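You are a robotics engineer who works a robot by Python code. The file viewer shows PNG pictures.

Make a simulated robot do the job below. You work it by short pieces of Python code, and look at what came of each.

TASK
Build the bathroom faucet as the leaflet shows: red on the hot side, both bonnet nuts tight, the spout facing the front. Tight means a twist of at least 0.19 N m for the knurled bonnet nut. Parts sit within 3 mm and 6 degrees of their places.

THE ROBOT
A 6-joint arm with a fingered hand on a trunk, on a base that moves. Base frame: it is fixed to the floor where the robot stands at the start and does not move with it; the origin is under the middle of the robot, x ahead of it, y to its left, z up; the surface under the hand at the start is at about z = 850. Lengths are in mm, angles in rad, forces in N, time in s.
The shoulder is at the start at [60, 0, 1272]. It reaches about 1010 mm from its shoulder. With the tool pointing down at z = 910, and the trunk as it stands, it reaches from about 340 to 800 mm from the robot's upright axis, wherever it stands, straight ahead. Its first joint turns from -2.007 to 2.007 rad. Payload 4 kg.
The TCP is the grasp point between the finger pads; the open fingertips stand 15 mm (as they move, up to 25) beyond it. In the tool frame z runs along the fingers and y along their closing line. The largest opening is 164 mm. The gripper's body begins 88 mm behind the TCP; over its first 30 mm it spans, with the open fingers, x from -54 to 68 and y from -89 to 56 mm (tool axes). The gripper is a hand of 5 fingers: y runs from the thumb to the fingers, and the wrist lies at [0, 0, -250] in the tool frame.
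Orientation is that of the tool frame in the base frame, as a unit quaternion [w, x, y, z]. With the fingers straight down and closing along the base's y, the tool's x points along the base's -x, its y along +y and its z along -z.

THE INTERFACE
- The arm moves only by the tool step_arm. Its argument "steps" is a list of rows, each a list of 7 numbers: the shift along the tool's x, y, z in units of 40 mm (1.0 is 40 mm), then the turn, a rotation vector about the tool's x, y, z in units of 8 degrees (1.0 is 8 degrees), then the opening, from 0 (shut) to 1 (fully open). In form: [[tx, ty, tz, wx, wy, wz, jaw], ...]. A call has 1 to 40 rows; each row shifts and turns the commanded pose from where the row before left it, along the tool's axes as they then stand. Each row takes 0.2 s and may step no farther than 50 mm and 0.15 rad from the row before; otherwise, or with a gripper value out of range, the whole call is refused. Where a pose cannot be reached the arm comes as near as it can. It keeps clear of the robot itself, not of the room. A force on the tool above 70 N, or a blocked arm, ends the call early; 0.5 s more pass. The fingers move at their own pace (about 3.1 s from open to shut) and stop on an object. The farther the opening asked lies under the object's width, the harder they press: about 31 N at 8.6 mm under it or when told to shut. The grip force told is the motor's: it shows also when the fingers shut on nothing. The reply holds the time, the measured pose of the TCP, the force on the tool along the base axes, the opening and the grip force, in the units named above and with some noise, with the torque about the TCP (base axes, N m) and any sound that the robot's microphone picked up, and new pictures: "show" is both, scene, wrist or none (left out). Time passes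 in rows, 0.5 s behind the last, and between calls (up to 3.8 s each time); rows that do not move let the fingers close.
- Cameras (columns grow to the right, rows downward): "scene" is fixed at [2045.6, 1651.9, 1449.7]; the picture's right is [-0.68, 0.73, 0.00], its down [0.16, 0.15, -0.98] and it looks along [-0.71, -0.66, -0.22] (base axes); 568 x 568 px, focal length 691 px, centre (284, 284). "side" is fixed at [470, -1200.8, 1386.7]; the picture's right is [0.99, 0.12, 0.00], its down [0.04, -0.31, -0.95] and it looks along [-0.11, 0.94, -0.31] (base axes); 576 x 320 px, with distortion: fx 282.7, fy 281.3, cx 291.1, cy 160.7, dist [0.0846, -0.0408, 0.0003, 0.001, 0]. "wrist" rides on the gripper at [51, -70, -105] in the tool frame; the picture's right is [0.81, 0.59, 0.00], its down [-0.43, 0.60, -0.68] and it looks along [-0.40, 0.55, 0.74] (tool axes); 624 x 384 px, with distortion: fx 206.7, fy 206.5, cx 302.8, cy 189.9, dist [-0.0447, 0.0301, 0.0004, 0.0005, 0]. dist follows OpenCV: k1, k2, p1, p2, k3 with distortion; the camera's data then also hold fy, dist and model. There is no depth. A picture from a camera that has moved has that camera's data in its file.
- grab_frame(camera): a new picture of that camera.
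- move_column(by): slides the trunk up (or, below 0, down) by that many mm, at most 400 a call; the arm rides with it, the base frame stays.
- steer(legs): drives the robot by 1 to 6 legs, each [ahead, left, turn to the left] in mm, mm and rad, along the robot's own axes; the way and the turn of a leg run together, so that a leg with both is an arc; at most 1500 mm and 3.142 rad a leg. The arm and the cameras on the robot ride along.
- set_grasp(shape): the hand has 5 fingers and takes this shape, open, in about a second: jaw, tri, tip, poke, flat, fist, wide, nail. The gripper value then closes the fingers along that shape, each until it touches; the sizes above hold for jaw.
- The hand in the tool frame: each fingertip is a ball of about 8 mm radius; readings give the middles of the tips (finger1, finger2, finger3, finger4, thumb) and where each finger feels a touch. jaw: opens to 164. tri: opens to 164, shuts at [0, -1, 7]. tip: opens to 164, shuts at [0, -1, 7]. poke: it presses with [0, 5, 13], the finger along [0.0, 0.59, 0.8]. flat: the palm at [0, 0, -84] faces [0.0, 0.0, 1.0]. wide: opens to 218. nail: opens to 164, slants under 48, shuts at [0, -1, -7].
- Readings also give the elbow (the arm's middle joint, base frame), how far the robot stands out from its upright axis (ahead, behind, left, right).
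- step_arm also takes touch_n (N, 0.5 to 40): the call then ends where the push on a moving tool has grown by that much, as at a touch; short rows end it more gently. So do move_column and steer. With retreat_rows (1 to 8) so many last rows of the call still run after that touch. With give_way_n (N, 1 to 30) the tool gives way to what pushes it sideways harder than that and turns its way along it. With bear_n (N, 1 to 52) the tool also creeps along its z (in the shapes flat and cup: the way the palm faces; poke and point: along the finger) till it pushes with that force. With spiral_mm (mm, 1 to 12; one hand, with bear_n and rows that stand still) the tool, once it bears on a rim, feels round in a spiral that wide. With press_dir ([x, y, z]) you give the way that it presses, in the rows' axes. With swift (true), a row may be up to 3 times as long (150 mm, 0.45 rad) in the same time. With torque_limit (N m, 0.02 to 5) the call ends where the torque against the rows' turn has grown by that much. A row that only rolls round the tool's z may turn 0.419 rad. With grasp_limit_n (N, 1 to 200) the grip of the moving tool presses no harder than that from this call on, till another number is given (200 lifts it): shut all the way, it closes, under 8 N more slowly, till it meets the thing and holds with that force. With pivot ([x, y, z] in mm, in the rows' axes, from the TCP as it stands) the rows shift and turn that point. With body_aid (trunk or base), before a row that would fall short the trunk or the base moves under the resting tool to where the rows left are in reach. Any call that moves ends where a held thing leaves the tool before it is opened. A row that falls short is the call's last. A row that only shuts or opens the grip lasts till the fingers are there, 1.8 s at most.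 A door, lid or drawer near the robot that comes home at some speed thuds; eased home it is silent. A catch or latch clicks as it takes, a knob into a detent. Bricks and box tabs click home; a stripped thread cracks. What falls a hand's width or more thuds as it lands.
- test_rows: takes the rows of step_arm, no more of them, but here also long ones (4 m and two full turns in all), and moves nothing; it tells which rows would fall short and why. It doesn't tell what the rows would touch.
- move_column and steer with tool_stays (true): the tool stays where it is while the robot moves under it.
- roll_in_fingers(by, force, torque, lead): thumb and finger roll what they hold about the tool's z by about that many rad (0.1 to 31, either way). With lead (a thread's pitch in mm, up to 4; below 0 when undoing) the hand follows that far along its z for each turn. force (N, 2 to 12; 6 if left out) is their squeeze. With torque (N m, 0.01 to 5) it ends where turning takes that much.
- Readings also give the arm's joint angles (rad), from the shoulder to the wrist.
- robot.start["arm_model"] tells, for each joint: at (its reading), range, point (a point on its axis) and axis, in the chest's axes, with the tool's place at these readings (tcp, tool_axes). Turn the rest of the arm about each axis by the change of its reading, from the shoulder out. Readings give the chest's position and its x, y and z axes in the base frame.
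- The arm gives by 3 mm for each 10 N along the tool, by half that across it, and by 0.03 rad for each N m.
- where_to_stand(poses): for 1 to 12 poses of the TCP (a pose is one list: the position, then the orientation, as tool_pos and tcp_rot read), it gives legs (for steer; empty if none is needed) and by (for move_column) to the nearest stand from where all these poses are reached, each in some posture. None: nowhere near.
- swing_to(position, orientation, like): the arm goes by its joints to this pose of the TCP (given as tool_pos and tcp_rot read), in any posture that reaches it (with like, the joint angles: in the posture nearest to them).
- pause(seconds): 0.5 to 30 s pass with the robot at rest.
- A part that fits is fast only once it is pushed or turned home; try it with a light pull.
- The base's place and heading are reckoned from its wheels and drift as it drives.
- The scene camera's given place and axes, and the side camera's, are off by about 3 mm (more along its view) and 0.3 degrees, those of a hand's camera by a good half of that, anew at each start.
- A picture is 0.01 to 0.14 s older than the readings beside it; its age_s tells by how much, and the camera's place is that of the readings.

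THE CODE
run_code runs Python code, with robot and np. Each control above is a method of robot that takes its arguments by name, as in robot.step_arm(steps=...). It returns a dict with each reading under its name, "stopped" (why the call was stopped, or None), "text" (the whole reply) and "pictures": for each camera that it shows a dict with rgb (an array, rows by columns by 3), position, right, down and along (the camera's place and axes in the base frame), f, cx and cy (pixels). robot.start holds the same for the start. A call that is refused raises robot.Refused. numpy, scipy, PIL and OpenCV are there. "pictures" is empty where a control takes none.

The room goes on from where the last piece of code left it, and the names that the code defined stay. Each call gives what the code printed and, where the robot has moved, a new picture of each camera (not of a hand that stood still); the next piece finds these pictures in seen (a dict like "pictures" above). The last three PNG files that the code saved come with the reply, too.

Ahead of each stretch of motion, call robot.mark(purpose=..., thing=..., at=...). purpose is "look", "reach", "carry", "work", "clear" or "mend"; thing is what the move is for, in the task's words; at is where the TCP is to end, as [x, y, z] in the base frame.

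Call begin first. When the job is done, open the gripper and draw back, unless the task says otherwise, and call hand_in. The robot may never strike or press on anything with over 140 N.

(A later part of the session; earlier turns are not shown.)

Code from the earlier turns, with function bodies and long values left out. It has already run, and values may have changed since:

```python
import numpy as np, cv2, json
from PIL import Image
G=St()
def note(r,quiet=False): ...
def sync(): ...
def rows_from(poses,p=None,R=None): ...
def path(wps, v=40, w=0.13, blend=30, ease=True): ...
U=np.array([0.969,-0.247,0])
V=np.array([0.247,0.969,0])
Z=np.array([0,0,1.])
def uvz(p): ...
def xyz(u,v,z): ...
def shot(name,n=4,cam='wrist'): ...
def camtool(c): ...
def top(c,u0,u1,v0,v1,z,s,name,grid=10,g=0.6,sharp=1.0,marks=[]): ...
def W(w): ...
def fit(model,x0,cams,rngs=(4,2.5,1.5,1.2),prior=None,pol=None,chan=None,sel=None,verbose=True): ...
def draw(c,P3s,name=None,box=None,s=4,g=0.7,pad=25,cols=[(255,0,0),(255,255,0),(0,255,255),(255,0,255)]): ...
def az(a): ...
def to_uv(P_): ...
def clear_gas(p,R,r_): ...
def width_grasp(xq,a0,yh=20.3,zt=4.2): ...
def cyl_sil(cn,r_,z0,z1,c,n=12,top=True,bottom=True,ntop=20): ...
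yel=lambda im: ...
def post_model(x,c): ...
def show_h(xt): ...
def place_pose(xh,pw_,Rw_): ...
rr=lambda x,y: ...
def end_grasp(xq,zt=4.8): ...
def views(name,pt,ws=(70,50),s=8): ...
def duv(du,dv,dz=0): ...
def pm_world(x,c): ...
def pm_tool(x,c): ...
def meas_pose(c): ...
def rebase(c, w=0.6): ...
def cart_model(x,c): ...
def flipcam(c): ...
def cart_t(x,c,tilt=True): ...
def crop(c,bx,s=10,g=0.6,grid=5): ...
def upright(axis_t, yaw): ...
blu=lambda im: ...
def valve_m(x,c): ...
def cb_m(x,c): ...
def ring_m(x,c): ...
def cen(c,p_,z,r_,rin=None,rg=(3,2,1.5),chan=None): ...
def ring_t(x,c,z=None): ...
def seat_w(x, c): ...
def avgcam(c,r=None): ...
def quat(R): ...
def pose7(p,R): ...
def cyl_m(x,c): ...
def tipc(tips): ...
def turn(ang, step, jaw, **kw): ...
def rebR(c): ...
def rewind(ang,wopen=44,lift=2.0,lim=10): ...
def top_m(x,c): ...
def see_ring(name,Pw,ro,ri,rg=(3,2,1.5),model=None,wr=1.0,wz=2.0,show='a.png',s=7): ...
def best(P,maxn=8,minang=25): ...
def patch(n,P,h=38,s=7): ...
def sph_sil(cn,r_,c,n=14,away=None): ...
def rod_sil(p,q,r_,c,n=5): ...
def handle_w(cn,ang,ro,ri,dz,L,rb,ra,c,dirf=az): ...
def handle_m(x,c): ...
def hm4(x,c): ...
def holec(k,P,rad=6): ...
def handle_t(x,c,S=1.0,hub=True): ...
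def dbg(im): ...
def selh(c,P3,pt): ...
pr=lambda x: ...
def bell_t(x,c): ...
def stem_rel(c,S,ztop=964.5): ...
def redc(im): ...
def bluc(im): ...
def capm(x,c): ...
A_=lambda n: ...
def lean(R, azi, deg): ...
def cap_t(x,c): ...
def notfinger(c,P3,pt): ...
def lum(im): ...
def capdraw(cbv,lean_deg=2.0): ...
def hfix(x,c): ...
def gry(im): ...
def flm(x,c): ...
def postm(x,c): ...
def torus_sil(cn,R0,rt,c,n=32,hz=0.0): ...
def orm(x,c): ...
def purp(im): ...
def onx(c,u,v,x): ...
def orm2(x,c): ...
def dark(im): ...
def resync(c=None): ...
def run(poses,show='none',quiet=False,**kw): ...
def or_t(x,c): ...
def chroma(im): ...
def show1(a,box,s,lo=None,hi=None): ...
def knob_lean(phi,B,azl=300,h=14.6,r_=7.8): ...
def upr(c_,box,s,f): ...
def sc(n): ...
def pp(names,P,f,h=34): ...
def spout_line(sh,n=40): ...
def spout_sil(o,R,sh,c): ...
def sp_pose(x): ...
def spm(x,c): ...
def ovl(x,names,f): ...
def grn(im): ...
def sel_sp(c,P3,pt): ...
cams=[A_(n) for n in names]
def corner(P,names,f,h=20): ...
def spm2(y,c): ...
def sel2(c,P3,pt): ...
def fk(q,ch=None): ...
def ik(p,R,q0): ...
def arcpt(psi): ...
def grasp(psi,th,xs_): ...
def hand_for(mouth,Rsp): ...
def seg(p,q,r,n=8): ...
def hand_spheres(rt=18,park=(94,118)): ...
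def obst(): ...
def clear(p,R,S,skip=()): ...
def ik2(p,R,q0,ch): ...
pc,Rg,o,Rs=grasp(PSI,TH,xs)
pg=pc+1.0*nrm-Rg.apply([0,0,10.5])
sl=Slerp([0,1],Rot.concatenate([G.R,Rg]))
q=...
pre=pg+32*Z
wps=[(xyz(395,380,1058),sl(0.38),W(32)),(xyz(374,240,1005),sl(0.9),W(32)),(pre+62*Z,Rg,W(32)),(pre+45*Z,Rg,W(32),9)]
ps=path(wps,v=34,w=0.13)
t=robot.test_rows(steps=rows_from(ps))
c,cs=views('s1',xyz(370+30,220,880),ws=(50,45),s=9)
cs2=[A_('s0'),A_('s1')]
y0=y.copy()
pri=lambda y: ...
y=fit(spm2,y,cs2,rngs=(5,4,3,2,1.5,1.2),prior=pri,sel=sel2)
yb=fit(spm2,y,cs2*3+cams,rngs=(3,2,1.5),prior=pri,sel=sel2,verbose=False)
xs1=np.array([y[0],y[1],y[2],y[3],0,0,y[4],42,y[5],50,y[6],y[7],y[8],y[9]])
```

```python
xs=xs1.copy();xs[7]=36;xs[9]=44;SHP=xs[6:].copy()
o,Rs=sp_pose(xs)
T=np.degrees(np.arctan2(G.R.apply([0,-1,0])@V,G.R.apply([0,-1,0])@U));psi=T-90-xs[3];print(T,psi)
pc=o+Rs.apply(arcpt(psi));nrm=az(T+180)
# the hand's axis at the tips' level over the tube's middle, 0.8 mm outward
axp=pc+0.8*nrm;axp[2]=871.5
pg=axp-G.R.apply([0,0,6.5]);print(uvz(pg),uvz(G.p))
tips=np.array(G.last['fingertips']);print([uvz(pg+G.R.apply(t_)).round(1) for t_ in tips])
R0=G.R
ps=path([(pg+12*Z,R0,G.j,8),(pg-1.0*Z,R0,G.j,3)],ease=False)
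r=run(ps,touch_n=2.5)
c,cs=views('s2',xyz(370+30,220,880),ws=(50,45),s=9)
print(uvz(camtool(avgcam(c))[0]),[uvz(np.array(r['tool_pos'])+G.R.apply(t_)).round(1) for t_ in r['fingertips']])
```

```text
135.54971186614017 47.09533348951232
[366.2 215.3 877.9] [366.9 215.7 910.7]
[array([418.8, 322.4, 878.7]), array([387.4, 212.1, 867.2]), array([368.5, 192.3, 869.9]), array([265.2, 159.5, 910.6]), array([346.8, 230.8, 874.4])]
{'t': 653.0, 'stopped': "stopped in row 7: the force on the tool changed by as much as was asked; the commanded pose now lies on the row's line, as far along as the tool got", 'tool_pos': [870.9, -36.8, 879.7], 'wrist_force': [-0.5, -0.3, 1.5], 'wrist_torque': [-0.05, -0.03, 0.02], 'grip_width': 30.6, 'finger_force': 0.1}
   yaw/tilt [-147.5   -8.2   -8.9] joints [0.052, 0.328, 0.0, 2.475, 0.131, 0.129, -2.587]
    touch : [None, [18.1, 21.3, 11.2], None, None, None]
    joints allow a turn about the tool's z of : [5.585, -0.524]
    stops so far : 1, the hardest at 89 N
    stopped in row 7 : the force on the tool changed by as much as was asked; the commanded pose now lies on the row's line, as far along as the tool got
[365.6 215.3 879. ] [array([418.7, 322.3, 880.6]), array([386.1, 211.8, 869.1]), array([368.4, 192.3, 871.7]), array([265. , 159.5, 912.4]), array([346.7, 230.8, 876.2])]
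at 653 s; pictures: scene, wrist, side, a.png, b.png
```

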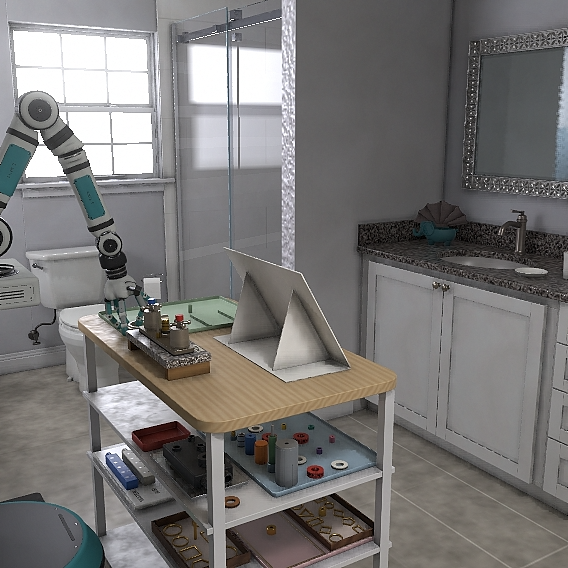

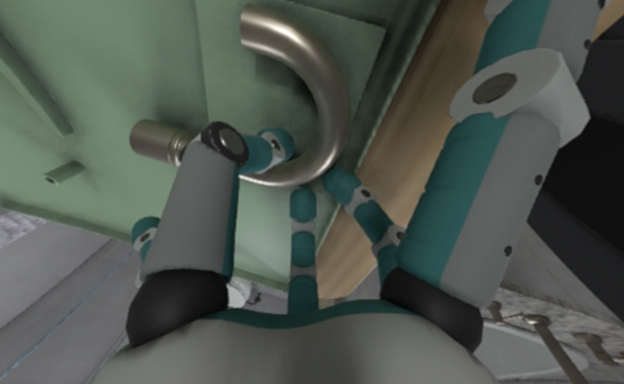

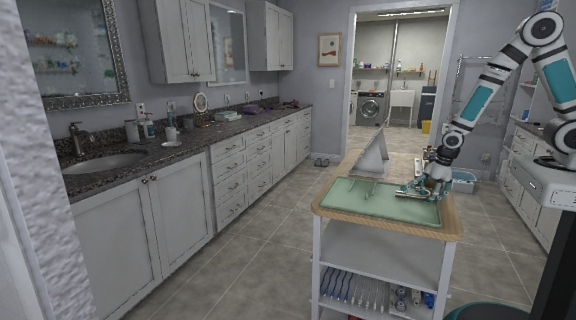

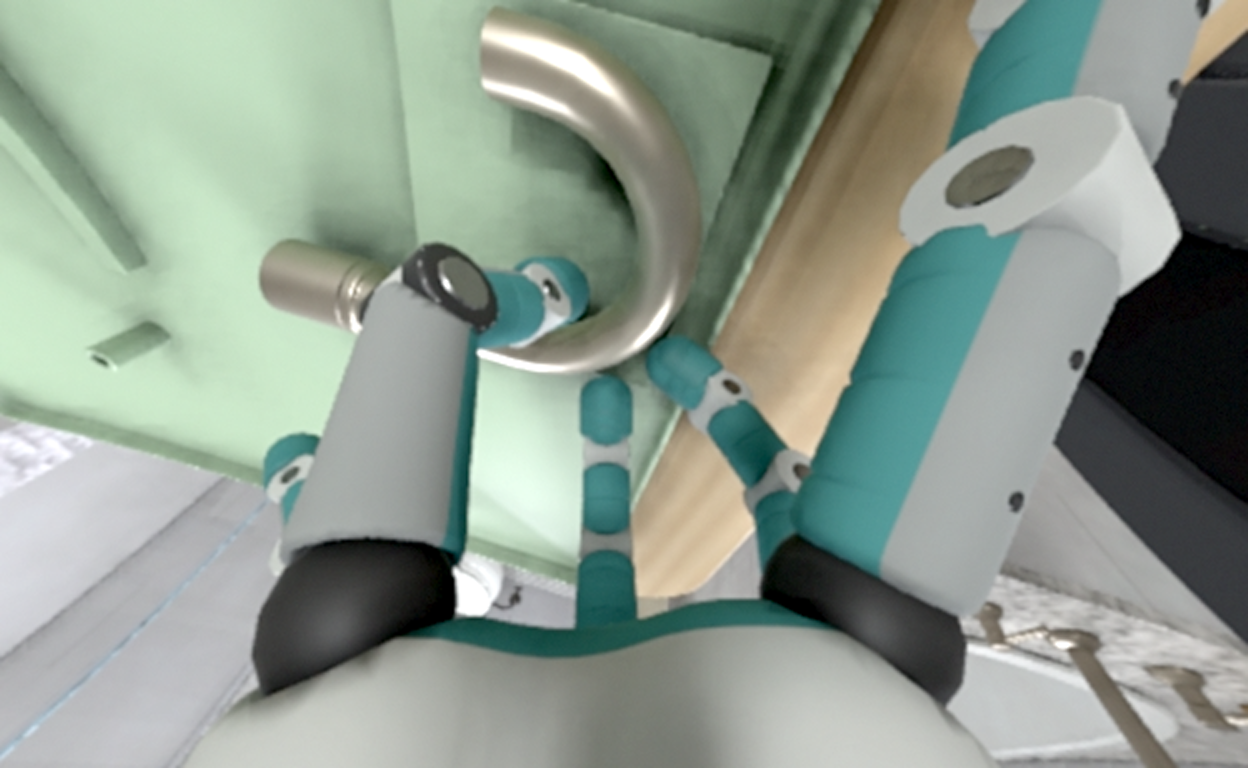

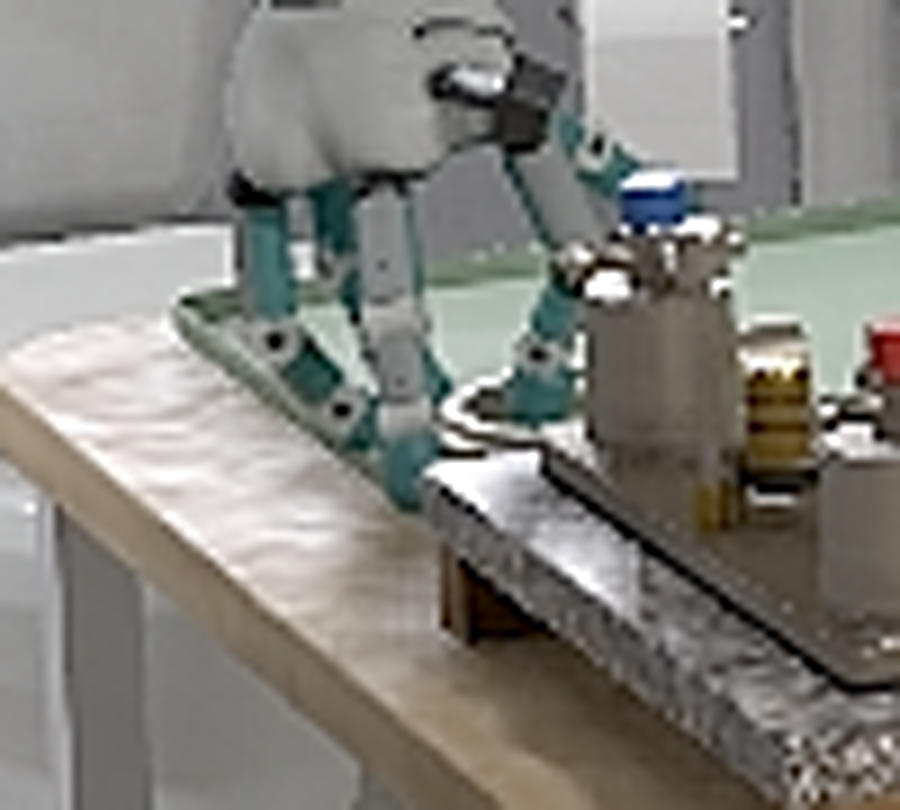

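```python
p1=G.p-1.6*Z-0.8*U;R0=G.R
r=run([(G.p+0.5*(p1-G.p),R0,W(24)),(p1,R0,0),(p1,R0,0),(p1,R0,0)],grasp_limit_n=26)
c,cs=views('s3',xyz(370+30,220,880),ws=(50,45),s=9)
print(uvz(camtool(avgcam(c))[0]),[uvz(np.array(r['tool_pos'])+G.R.apply(t_)).round(1) for t_ in r['fingertips']],r['fingertips'])
```

```text
{'t': 654.6, 'stopped': None, 'tool_pos': [871.2, -37.0, 879.6], 'wrist_force': [0.2, -1.9, 5.3], 'wrist_torque': [0.01, -0.03, -0.06], 'grip_width': 24.0, 'finger_force': 26.1}
   yaw/tilt [-147.6   -8.2   -8.7] joints [0.052, 0.33, 0.0, 2.473, 0.134, 0.129, -2.588]
    mean force : [0.46, -1.13, 5.73]
    touch : [[88.7, -34.5, 6.8], [8.2, 7.8, 7.8], [-9.2, 7.0, 11.2], None, [0.8, -8.9, 5.8]]
    joints allow a turn about the tool's z of : [5.585, -0.524]
    stops so far : 1, the hardest at 89 N
[366.  215.1 878.9] [array([408.2, 303.3, 868.2]), array([378.3, 211.6, 873.1]), array([368.9, 201.2, 874.8]), array([280.5, 169.2, 894.7]), array([356.9, 224.5, 878.9])] [[93.5, -29.8, 2.7], [6.4, 11.9, 3.9], [-7.7, 12.2, 4.1], [-93.5, -31.1, 3.0], [0.4, -13.1, 2.7]]
at 655 s; pictures: scene, wrist, side, a.png, b.png
```

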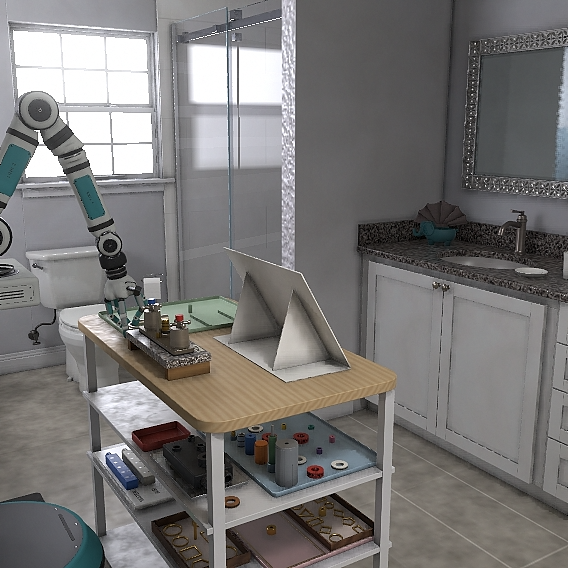

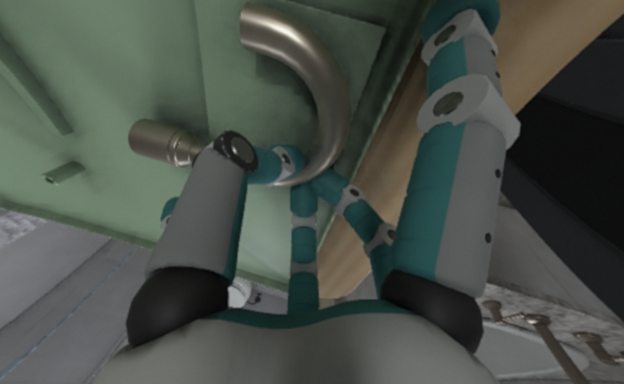

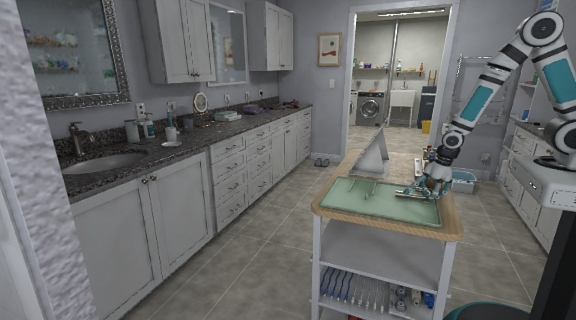

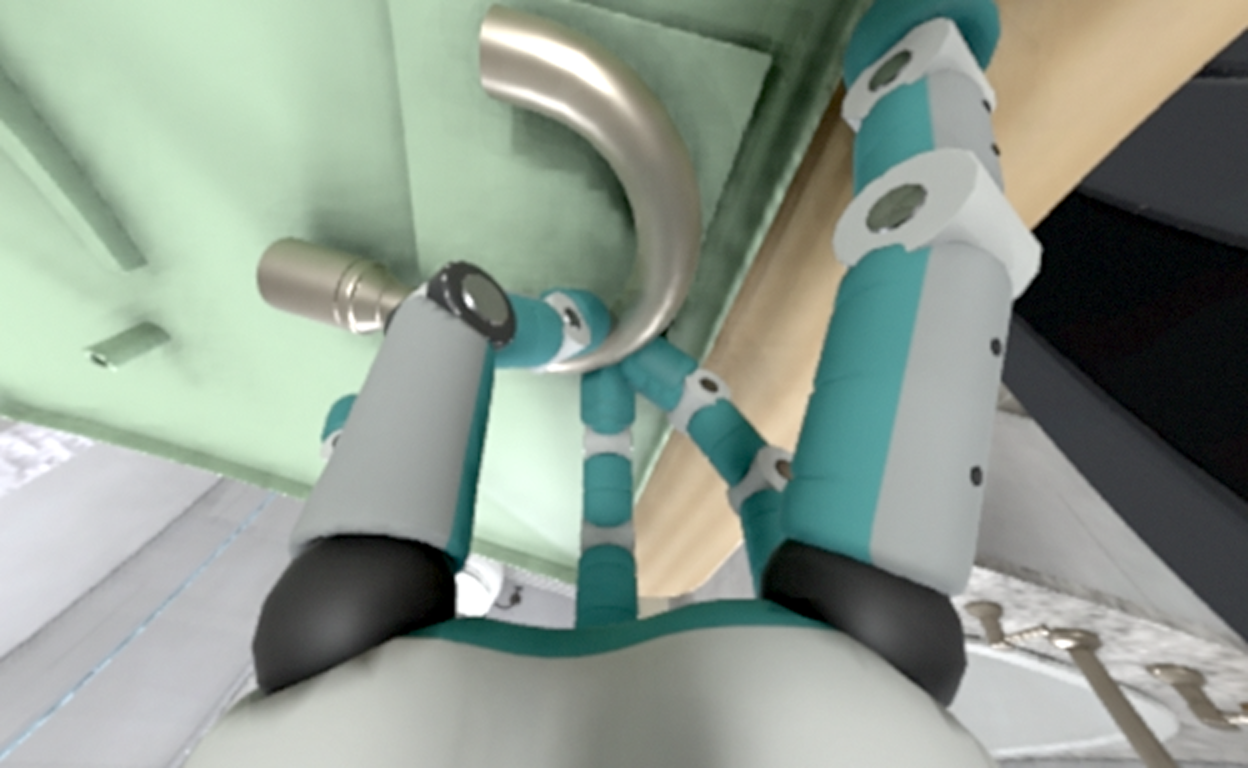

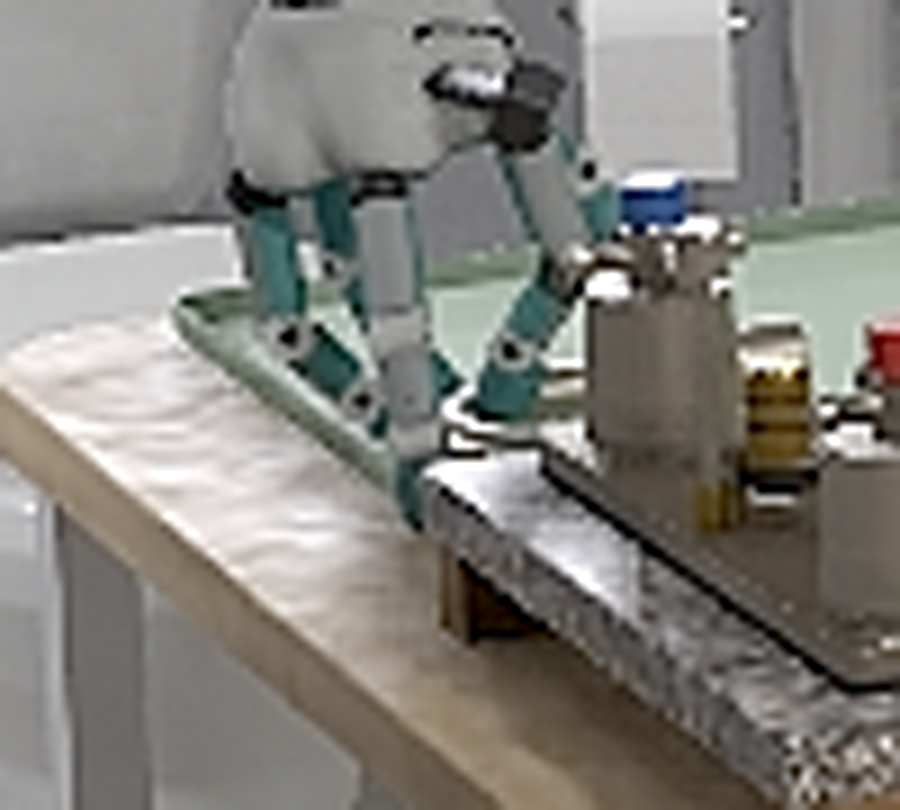

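```python
R0=G.R;p1=G.p+duv(-7,-34)+1.0*Z
robot.mark(purpose='mend',thing='spout',at=[float(x) for x in p1])
r=run(path([(p1,R0,0,7)])+[(p1,R0,0)],grasp_limit_n=9)
c,cs=views('s4',xyz(370+30,190,880),ws=(50,45),s=9)
print(uvz(camtool(avgcam(c))[0]),[uvz(np.array(r['tool_pos'])+G.R.apply(t_)).round(1) for t_ in r['fingertips']],r['fingertips'])
```

```text
{'t': 656.5, 'stopped': None, 'tool_pos': [854.6, -65.8, 878.5], 'wrist_force': [0.6, 1.2, 2.5], 'wrist_torque': [0.0, 0.01, -0.04], 'grip_width': 24.5, 'finger_force': 4.7}
   yaw/tilt [-147.6   -8.1   -8.7] joints [-0.049, 0.337, 0.0, 2.457, -0.044, 0.136, -2.313]
    touch : [None, [12.8, 6.2, 6.7], None, None, [-0.2, -9.5, 7.3]]
    joints allow a turn about the tool's z of : [5.411, -0.698]
    stops so far : 1, the hardest at 89 N
[357.8 183.  878.7] [array([401.4, 276.4, 868.6]), array([373.5, 182.8, 870.2]), array([359.2, 168.4, 873.7]), array([267.9, 133.7, 897.4]), array([345.3, 194.7, 877.2])] [[98.5, -32.0, 0.7], [11.8, 12.9, 4.8], [-8.8, 12.2, 4.3], [-99.0, -31.8, 0.1], [0.3, -16.3, 3.8]]
at 657 s; pictures: scene, wrist, side, a.png, b.png
```

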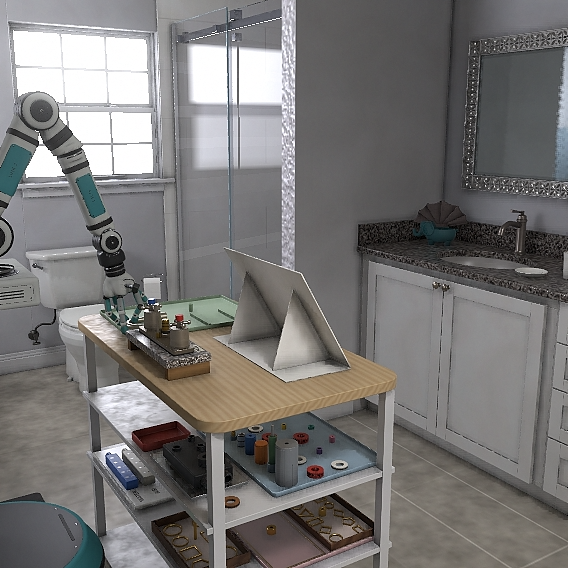

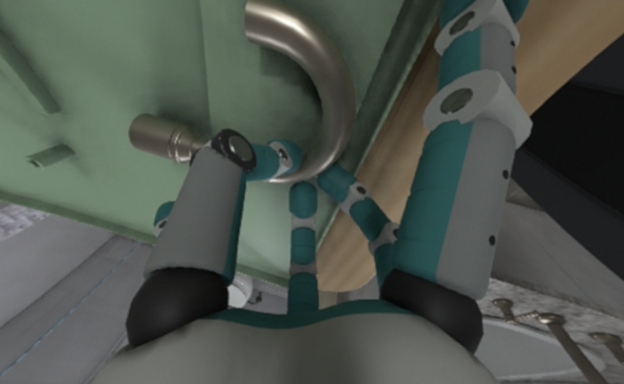

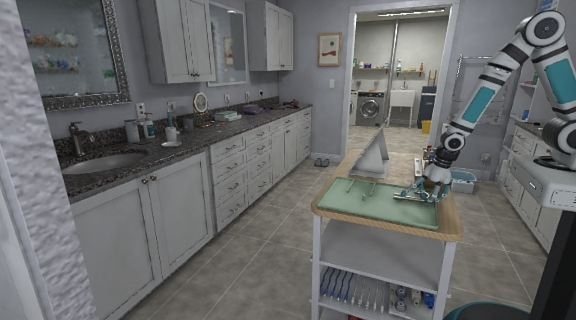

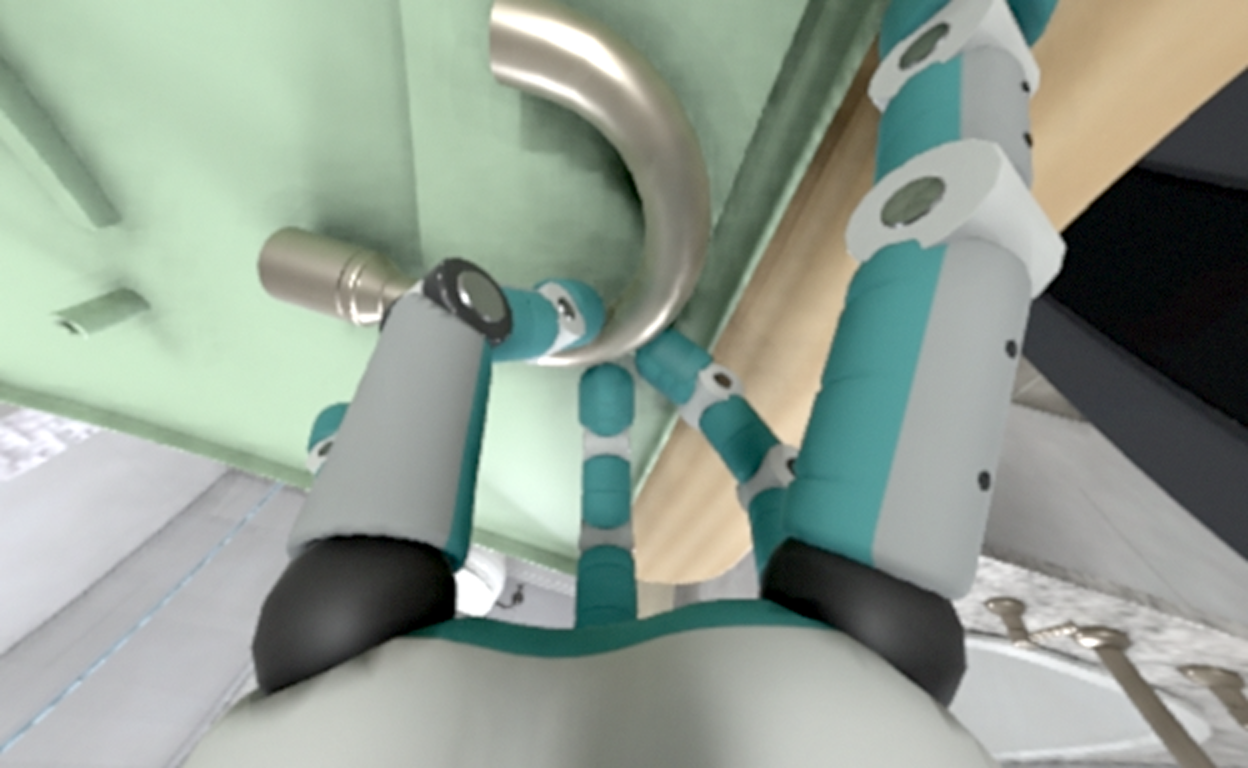

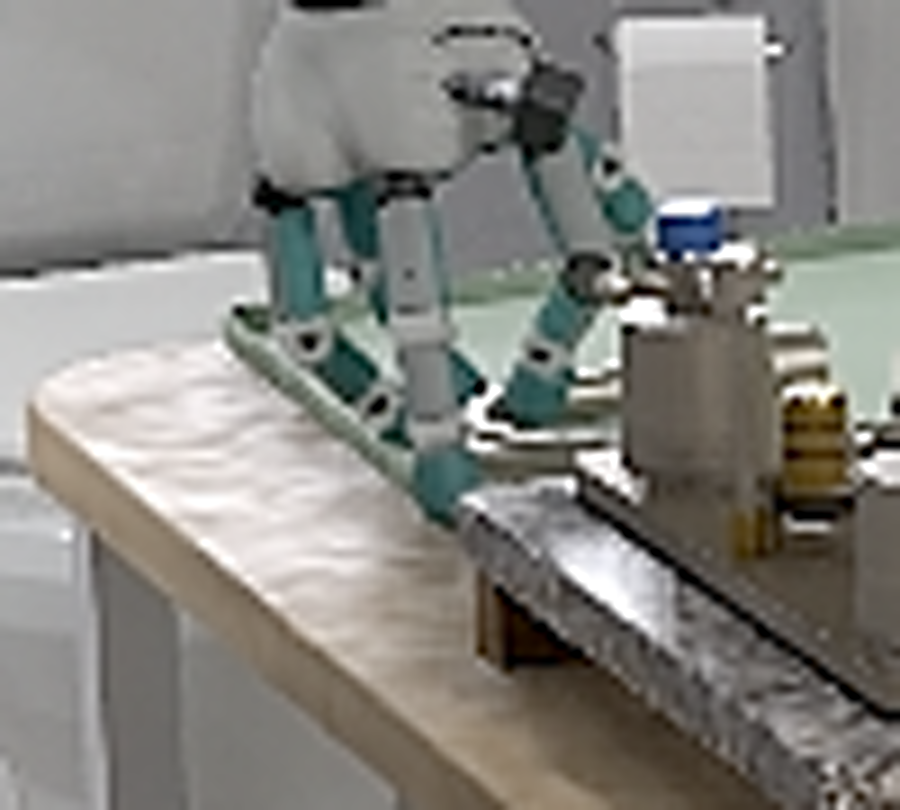

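```python
a=top(A_('s3'),100,440,90,320,859,3,None,grid=20);b=top(A_('s4'),100,440,90,320,859,3,None,grid=20)
Image.fromarray(np.concatenate([a,b],0)).save('a.png')
sd=shot('s4d',3,'side')
Image.fromarray(np.concatenate([crop(G.pics[n],(305,160,465,240),s=7,grid=10) for n in('n19d','s4d')],0)).save('b.png')
Image.fromarray(np.concatenate([crop(G.pics[n],(70,280,260,360),s=6,grid=10) for n in('s3s','s4s')],0)).save('c.png')
```

```text
at 657 s; pictures: a.png, b.png, c.png
```

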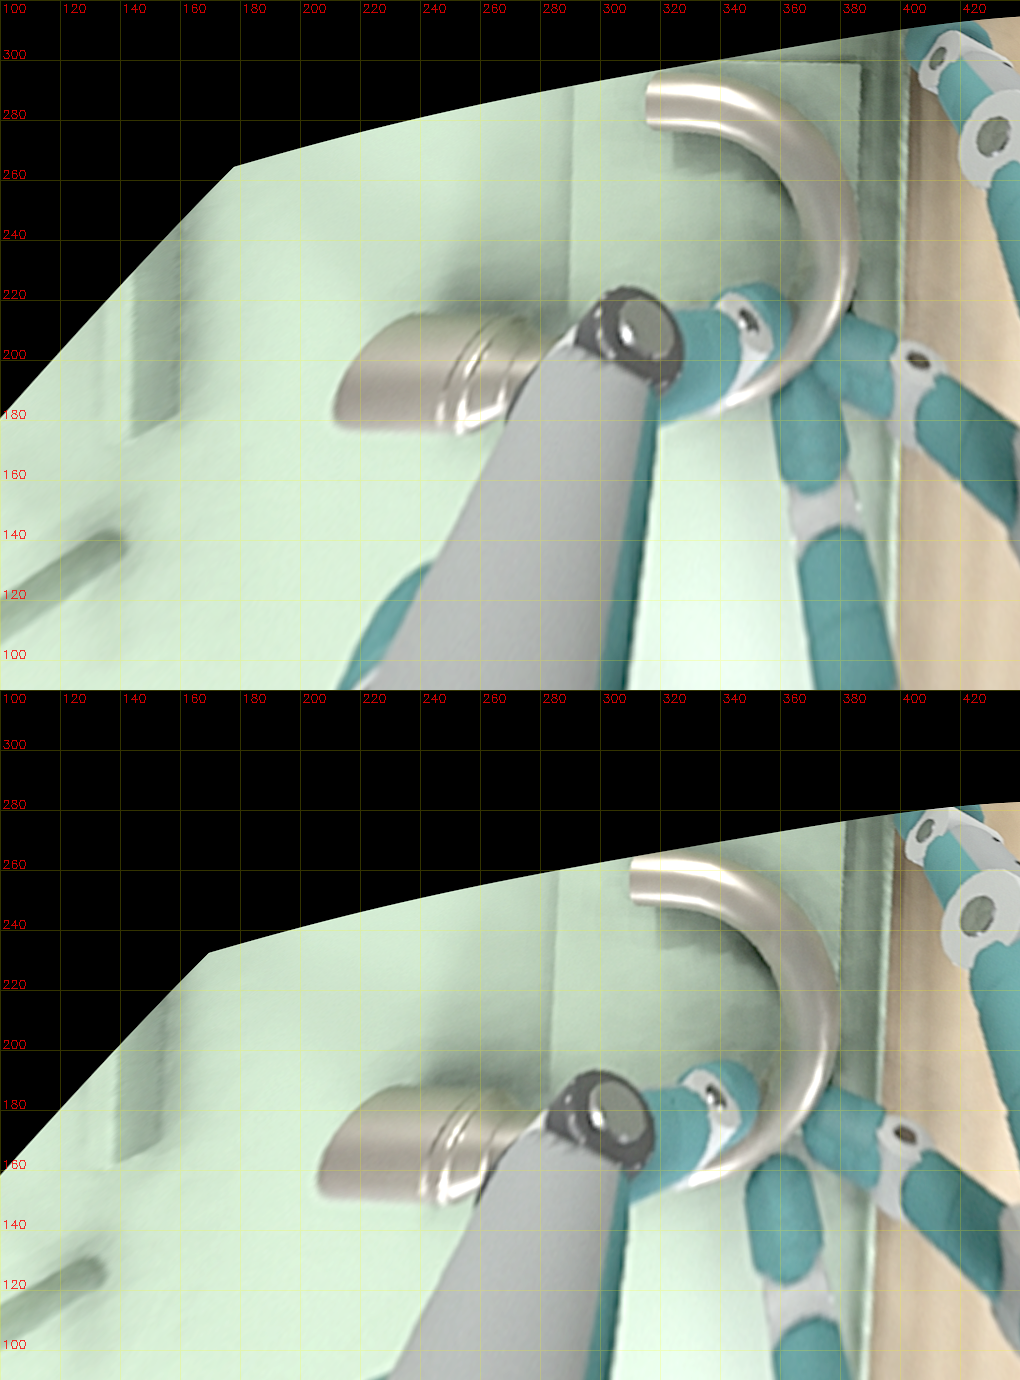

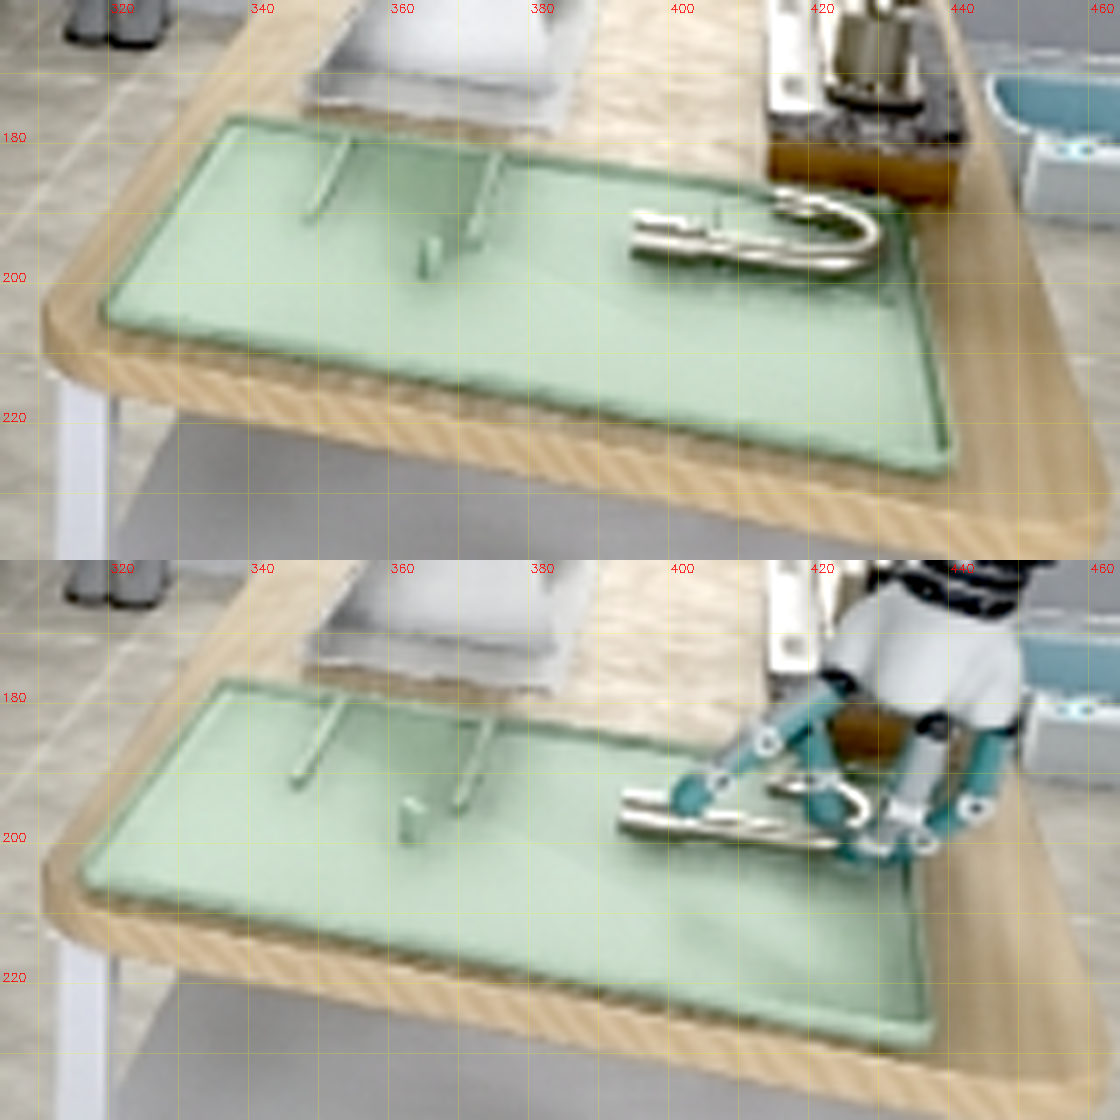

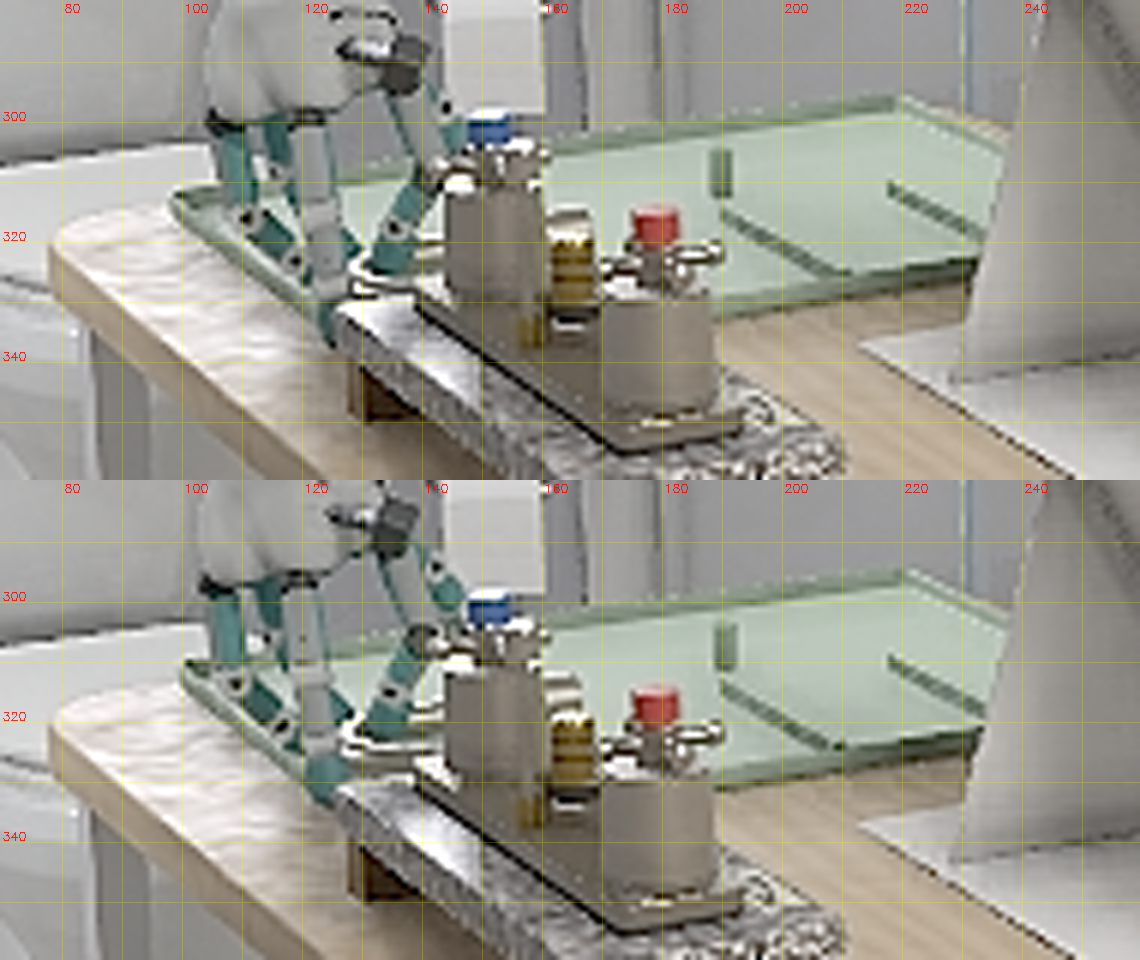

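```python
def spm3(y,c): return spm(np.concatenate([[y[0],y[1],y[2],y[3],0,0],SHP]),c)
def fit_lying(n,y0):
    y0=np.array(y0,float);k=A_(n)
    y=fit(spm3,y0,[k],rngs=(6,4,3,2,1.5,1.2),prior=lambda y:(y-y0)/np.array([20,20,0.1,10])*0.5,sel=sel2)
    draw(k,[spm3(y,k)[0]],'c.png',s=5,pad=12);return y
y4=fit_lying('s4',[235,177,867.9,-1.5]);print(y4.round(2))
R0=G.R;p1=G.p+duv(0.3,-20)+0.4*Z
robot.mark(purpose='mend',thing='spout',at=[float(x) for x in p1])
r=run(path([(p1,R0,0,5)])+[(p1,R0,0)],grasp_limit_n=6)
c,cs=views('s5',xyz(370+30,190,880),ws=(50,45),s=9)
print(uvz(camtool(avgcam(c))[0]),[uvz(np.array(r['tool_pos'])+G.R.apply(t_)).round(1) for t_ in r['fingertips']],r['fingertips'])
y5=fit_lying('s5',y4+[0,-19,0,0]);print(y5.round(2))
a=top(A_('s4'),100,440,90,290,859,3,None,grid=20);b=top(A_('s5'),100,440,90,290,859,3,None,grid=20)
Image.fromarray(np.concatenate([a,b],0)).save('b.png')
```

```text
fit n [68] rms px 0.39
[234.31 178.29 867.88  -2.31]
{'t': 658.1, 'stopped': None, 'tool_pos': [852.0, -87.4, 879.4], 'wrist_force': [1.0, 1.8, 2.3], 'wrist_torque': [0.02, -0.02, -0.04], 'grip_width': 23.4, 'finger_force': 5.4}
   yaw/tilt [-147.6   -8.1   -8.7] joints [-0.113, 0.339, 0.0, 2.454, -0.136, 0.14, -2.161]
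    touch : [None, [10.8, 7.3, 6.7], None, None, [-0.4, -10.5, 6.6]]
    joints allow a turn about the tool's z of : [5.236, -0.873]
    stops so far : 1, the hardest at 89 N
[358.9 161.7 878.7] [array([404.3, 254. , 868.3]), array([376.4, 159.9, 871.4]), array([362. , 146.8, 874.6]), array([273.4, 113.4, 896.8]), array([348. , 172.7, 877. ])] [[98.1, -31.2, 1.9], [10.9, 13.8, 4.4], [-8.8, 12.2, 4.3], [-96.1, -30.5, 1.0], [0.1, -16.0, 4.9]]
fit n [60] rms px 0.42
[235.51 162.5  867.93  -4.68]
at 658 s; pictures: scene, wrist, side, a.png, c.png, b.png
```

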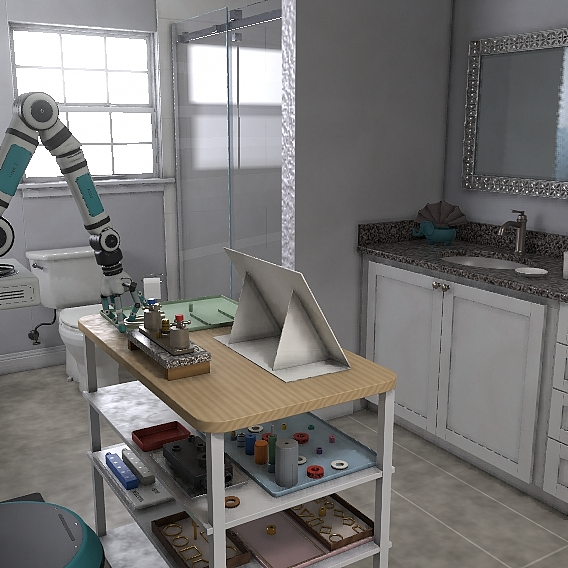

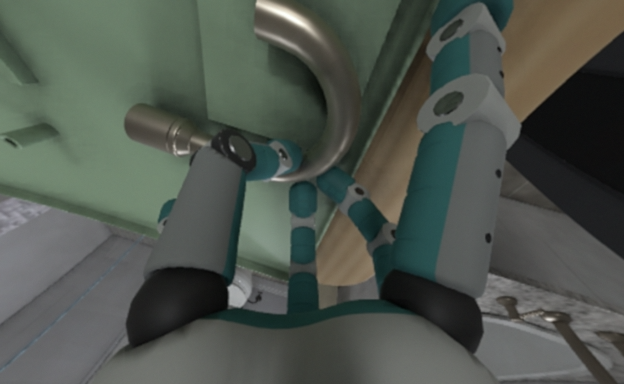

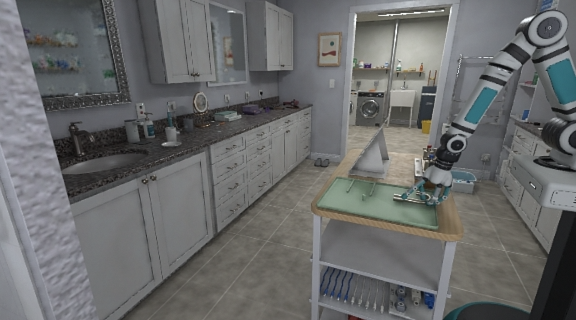

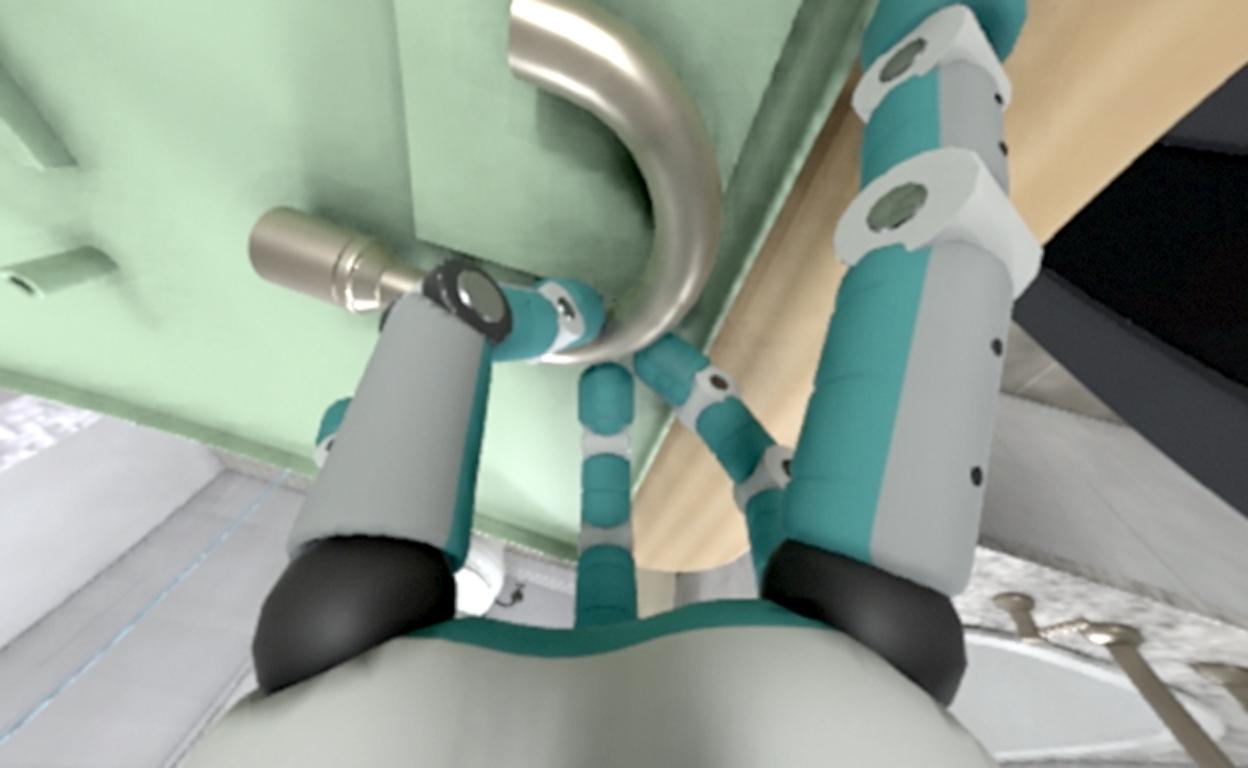

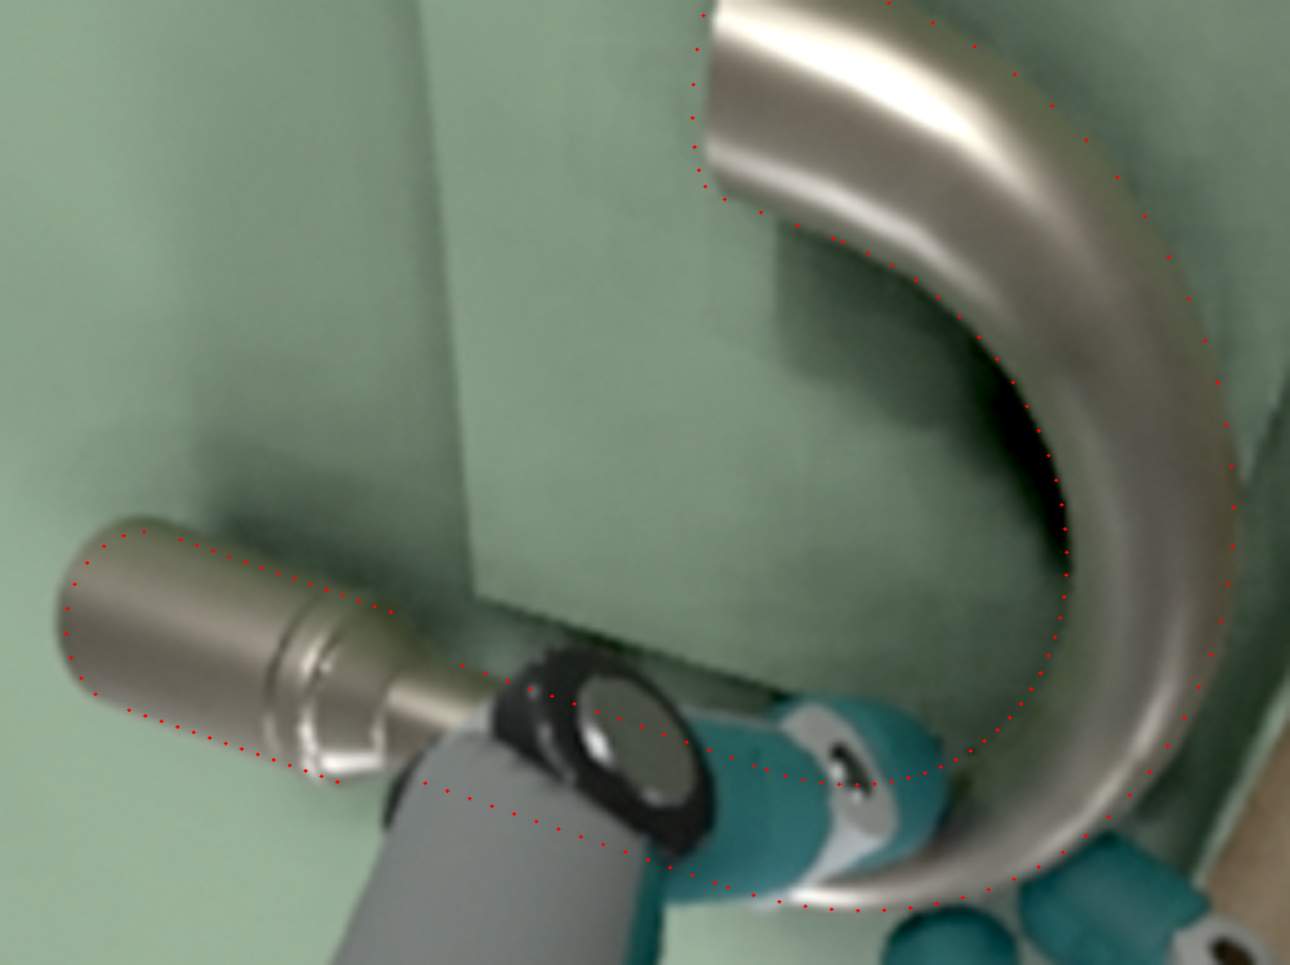

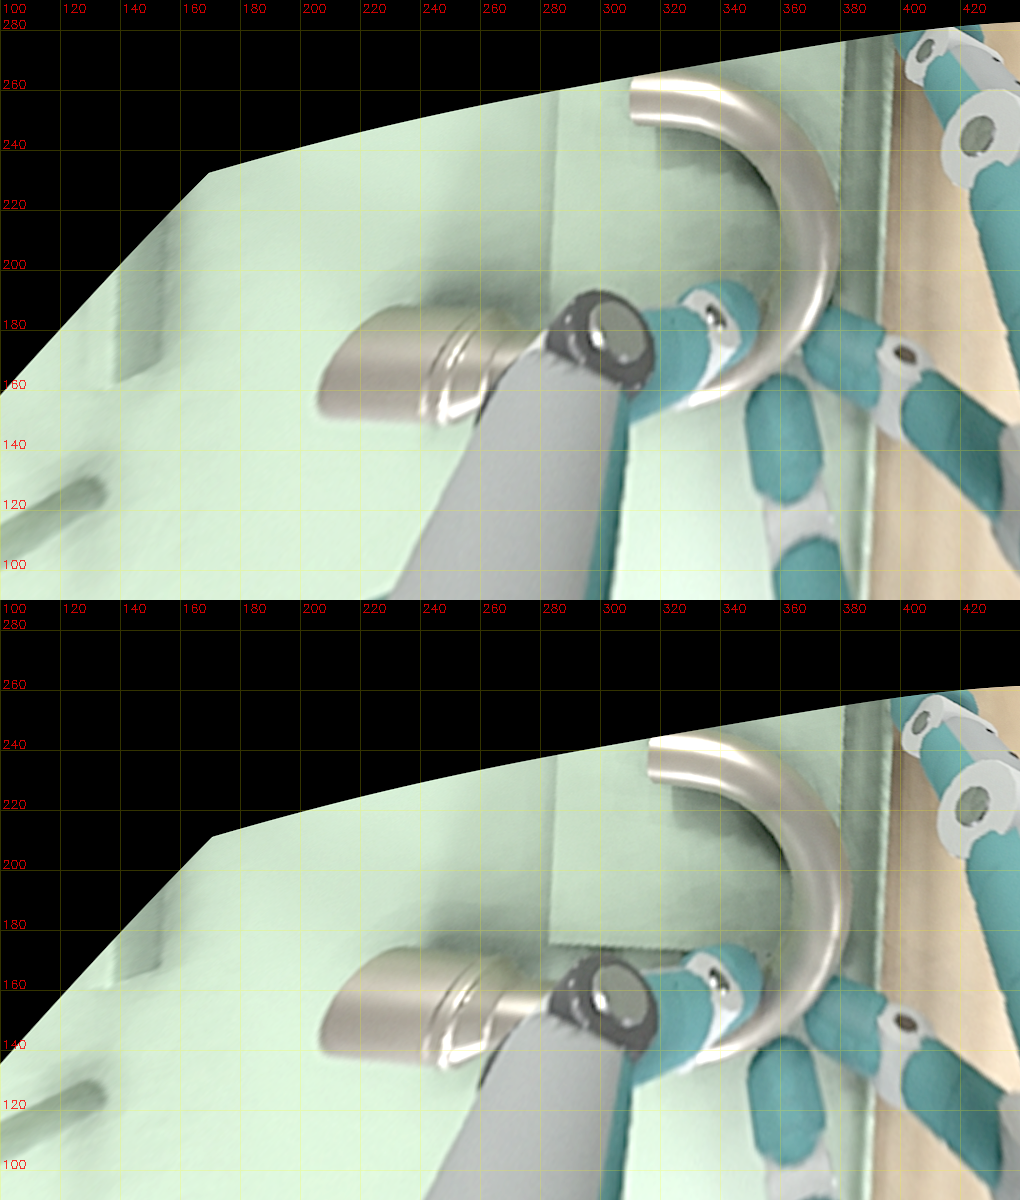

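```python
y5=fit_lying('s5',[235.5,164.5,867.9,-6.3]);print(y5.round(2))
def spm4(y,c): return spm(np.concatenate([y,SHP]),c)
y0=np.array([*y5,0,0.]);k=A_('s5')
y6=fit(spm4,y0,[k],rngs=(3,2,1.5,1.2),prior=lambda y:(y-y0)/np.array([20,20,1,10,2,2])*0.5,sel=sel2);print(y6.round(2))
draw(k,[spm4(y6,k)[0]],'a.png',s=5,pad=12)
resync(G.pics['s5'])
for yy in (np.array([*y5,0,0.]),y6):
    o,Rs=sp_pose(yy)
    T=np.degrees(np.arctan2(G.R.apply([0,-1,0])@V,G.R.apply([0,-1,0])@U));psi=T-90-yy[3]
    pc=o+Rs.apply(arcpt(psi));axp=pc+0.8*az(T+180);axp[2]=868.3
    pg=axp-G.R.apply([0,0,6.5]);print(round(psi,1),uvz(pc),uvz(pg),uvz(G.p))
    for w in (27,):
        rr=w/2+8;print([uvz(pg+G.R.apply([rr*np.sin(a),-rr*np.cos(a),6.5])).round(1) for a in np.radians([0,144,-144])])
```

```text
fit n [69] rms px 0.42
[235.02 164.47 867.92  -5.94]
fit n [68] rms px 0.37
[235.41 164.91 867.75  -6.11   1.4   -0.46]
51.4 [361.  167.  867.9] [362.9 166.5 874.7] [358.9 161.7 878.7]
[array([346.4, 181.4, 871.6]), array([382.4, 163.5, 863.9]), array([365.2, 145.3, 867.5])]
51.5 [361.4 167.2 870.7] [363.3 166.6 874.7] [358.9 161.7 878.7]
[array([346.9, 181.6, 871.6]), array([382.8, 163.7, 863.9]), array([365.7, 145.5, 867.5])]
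at 658 s; pictures: c.png, a.png
```

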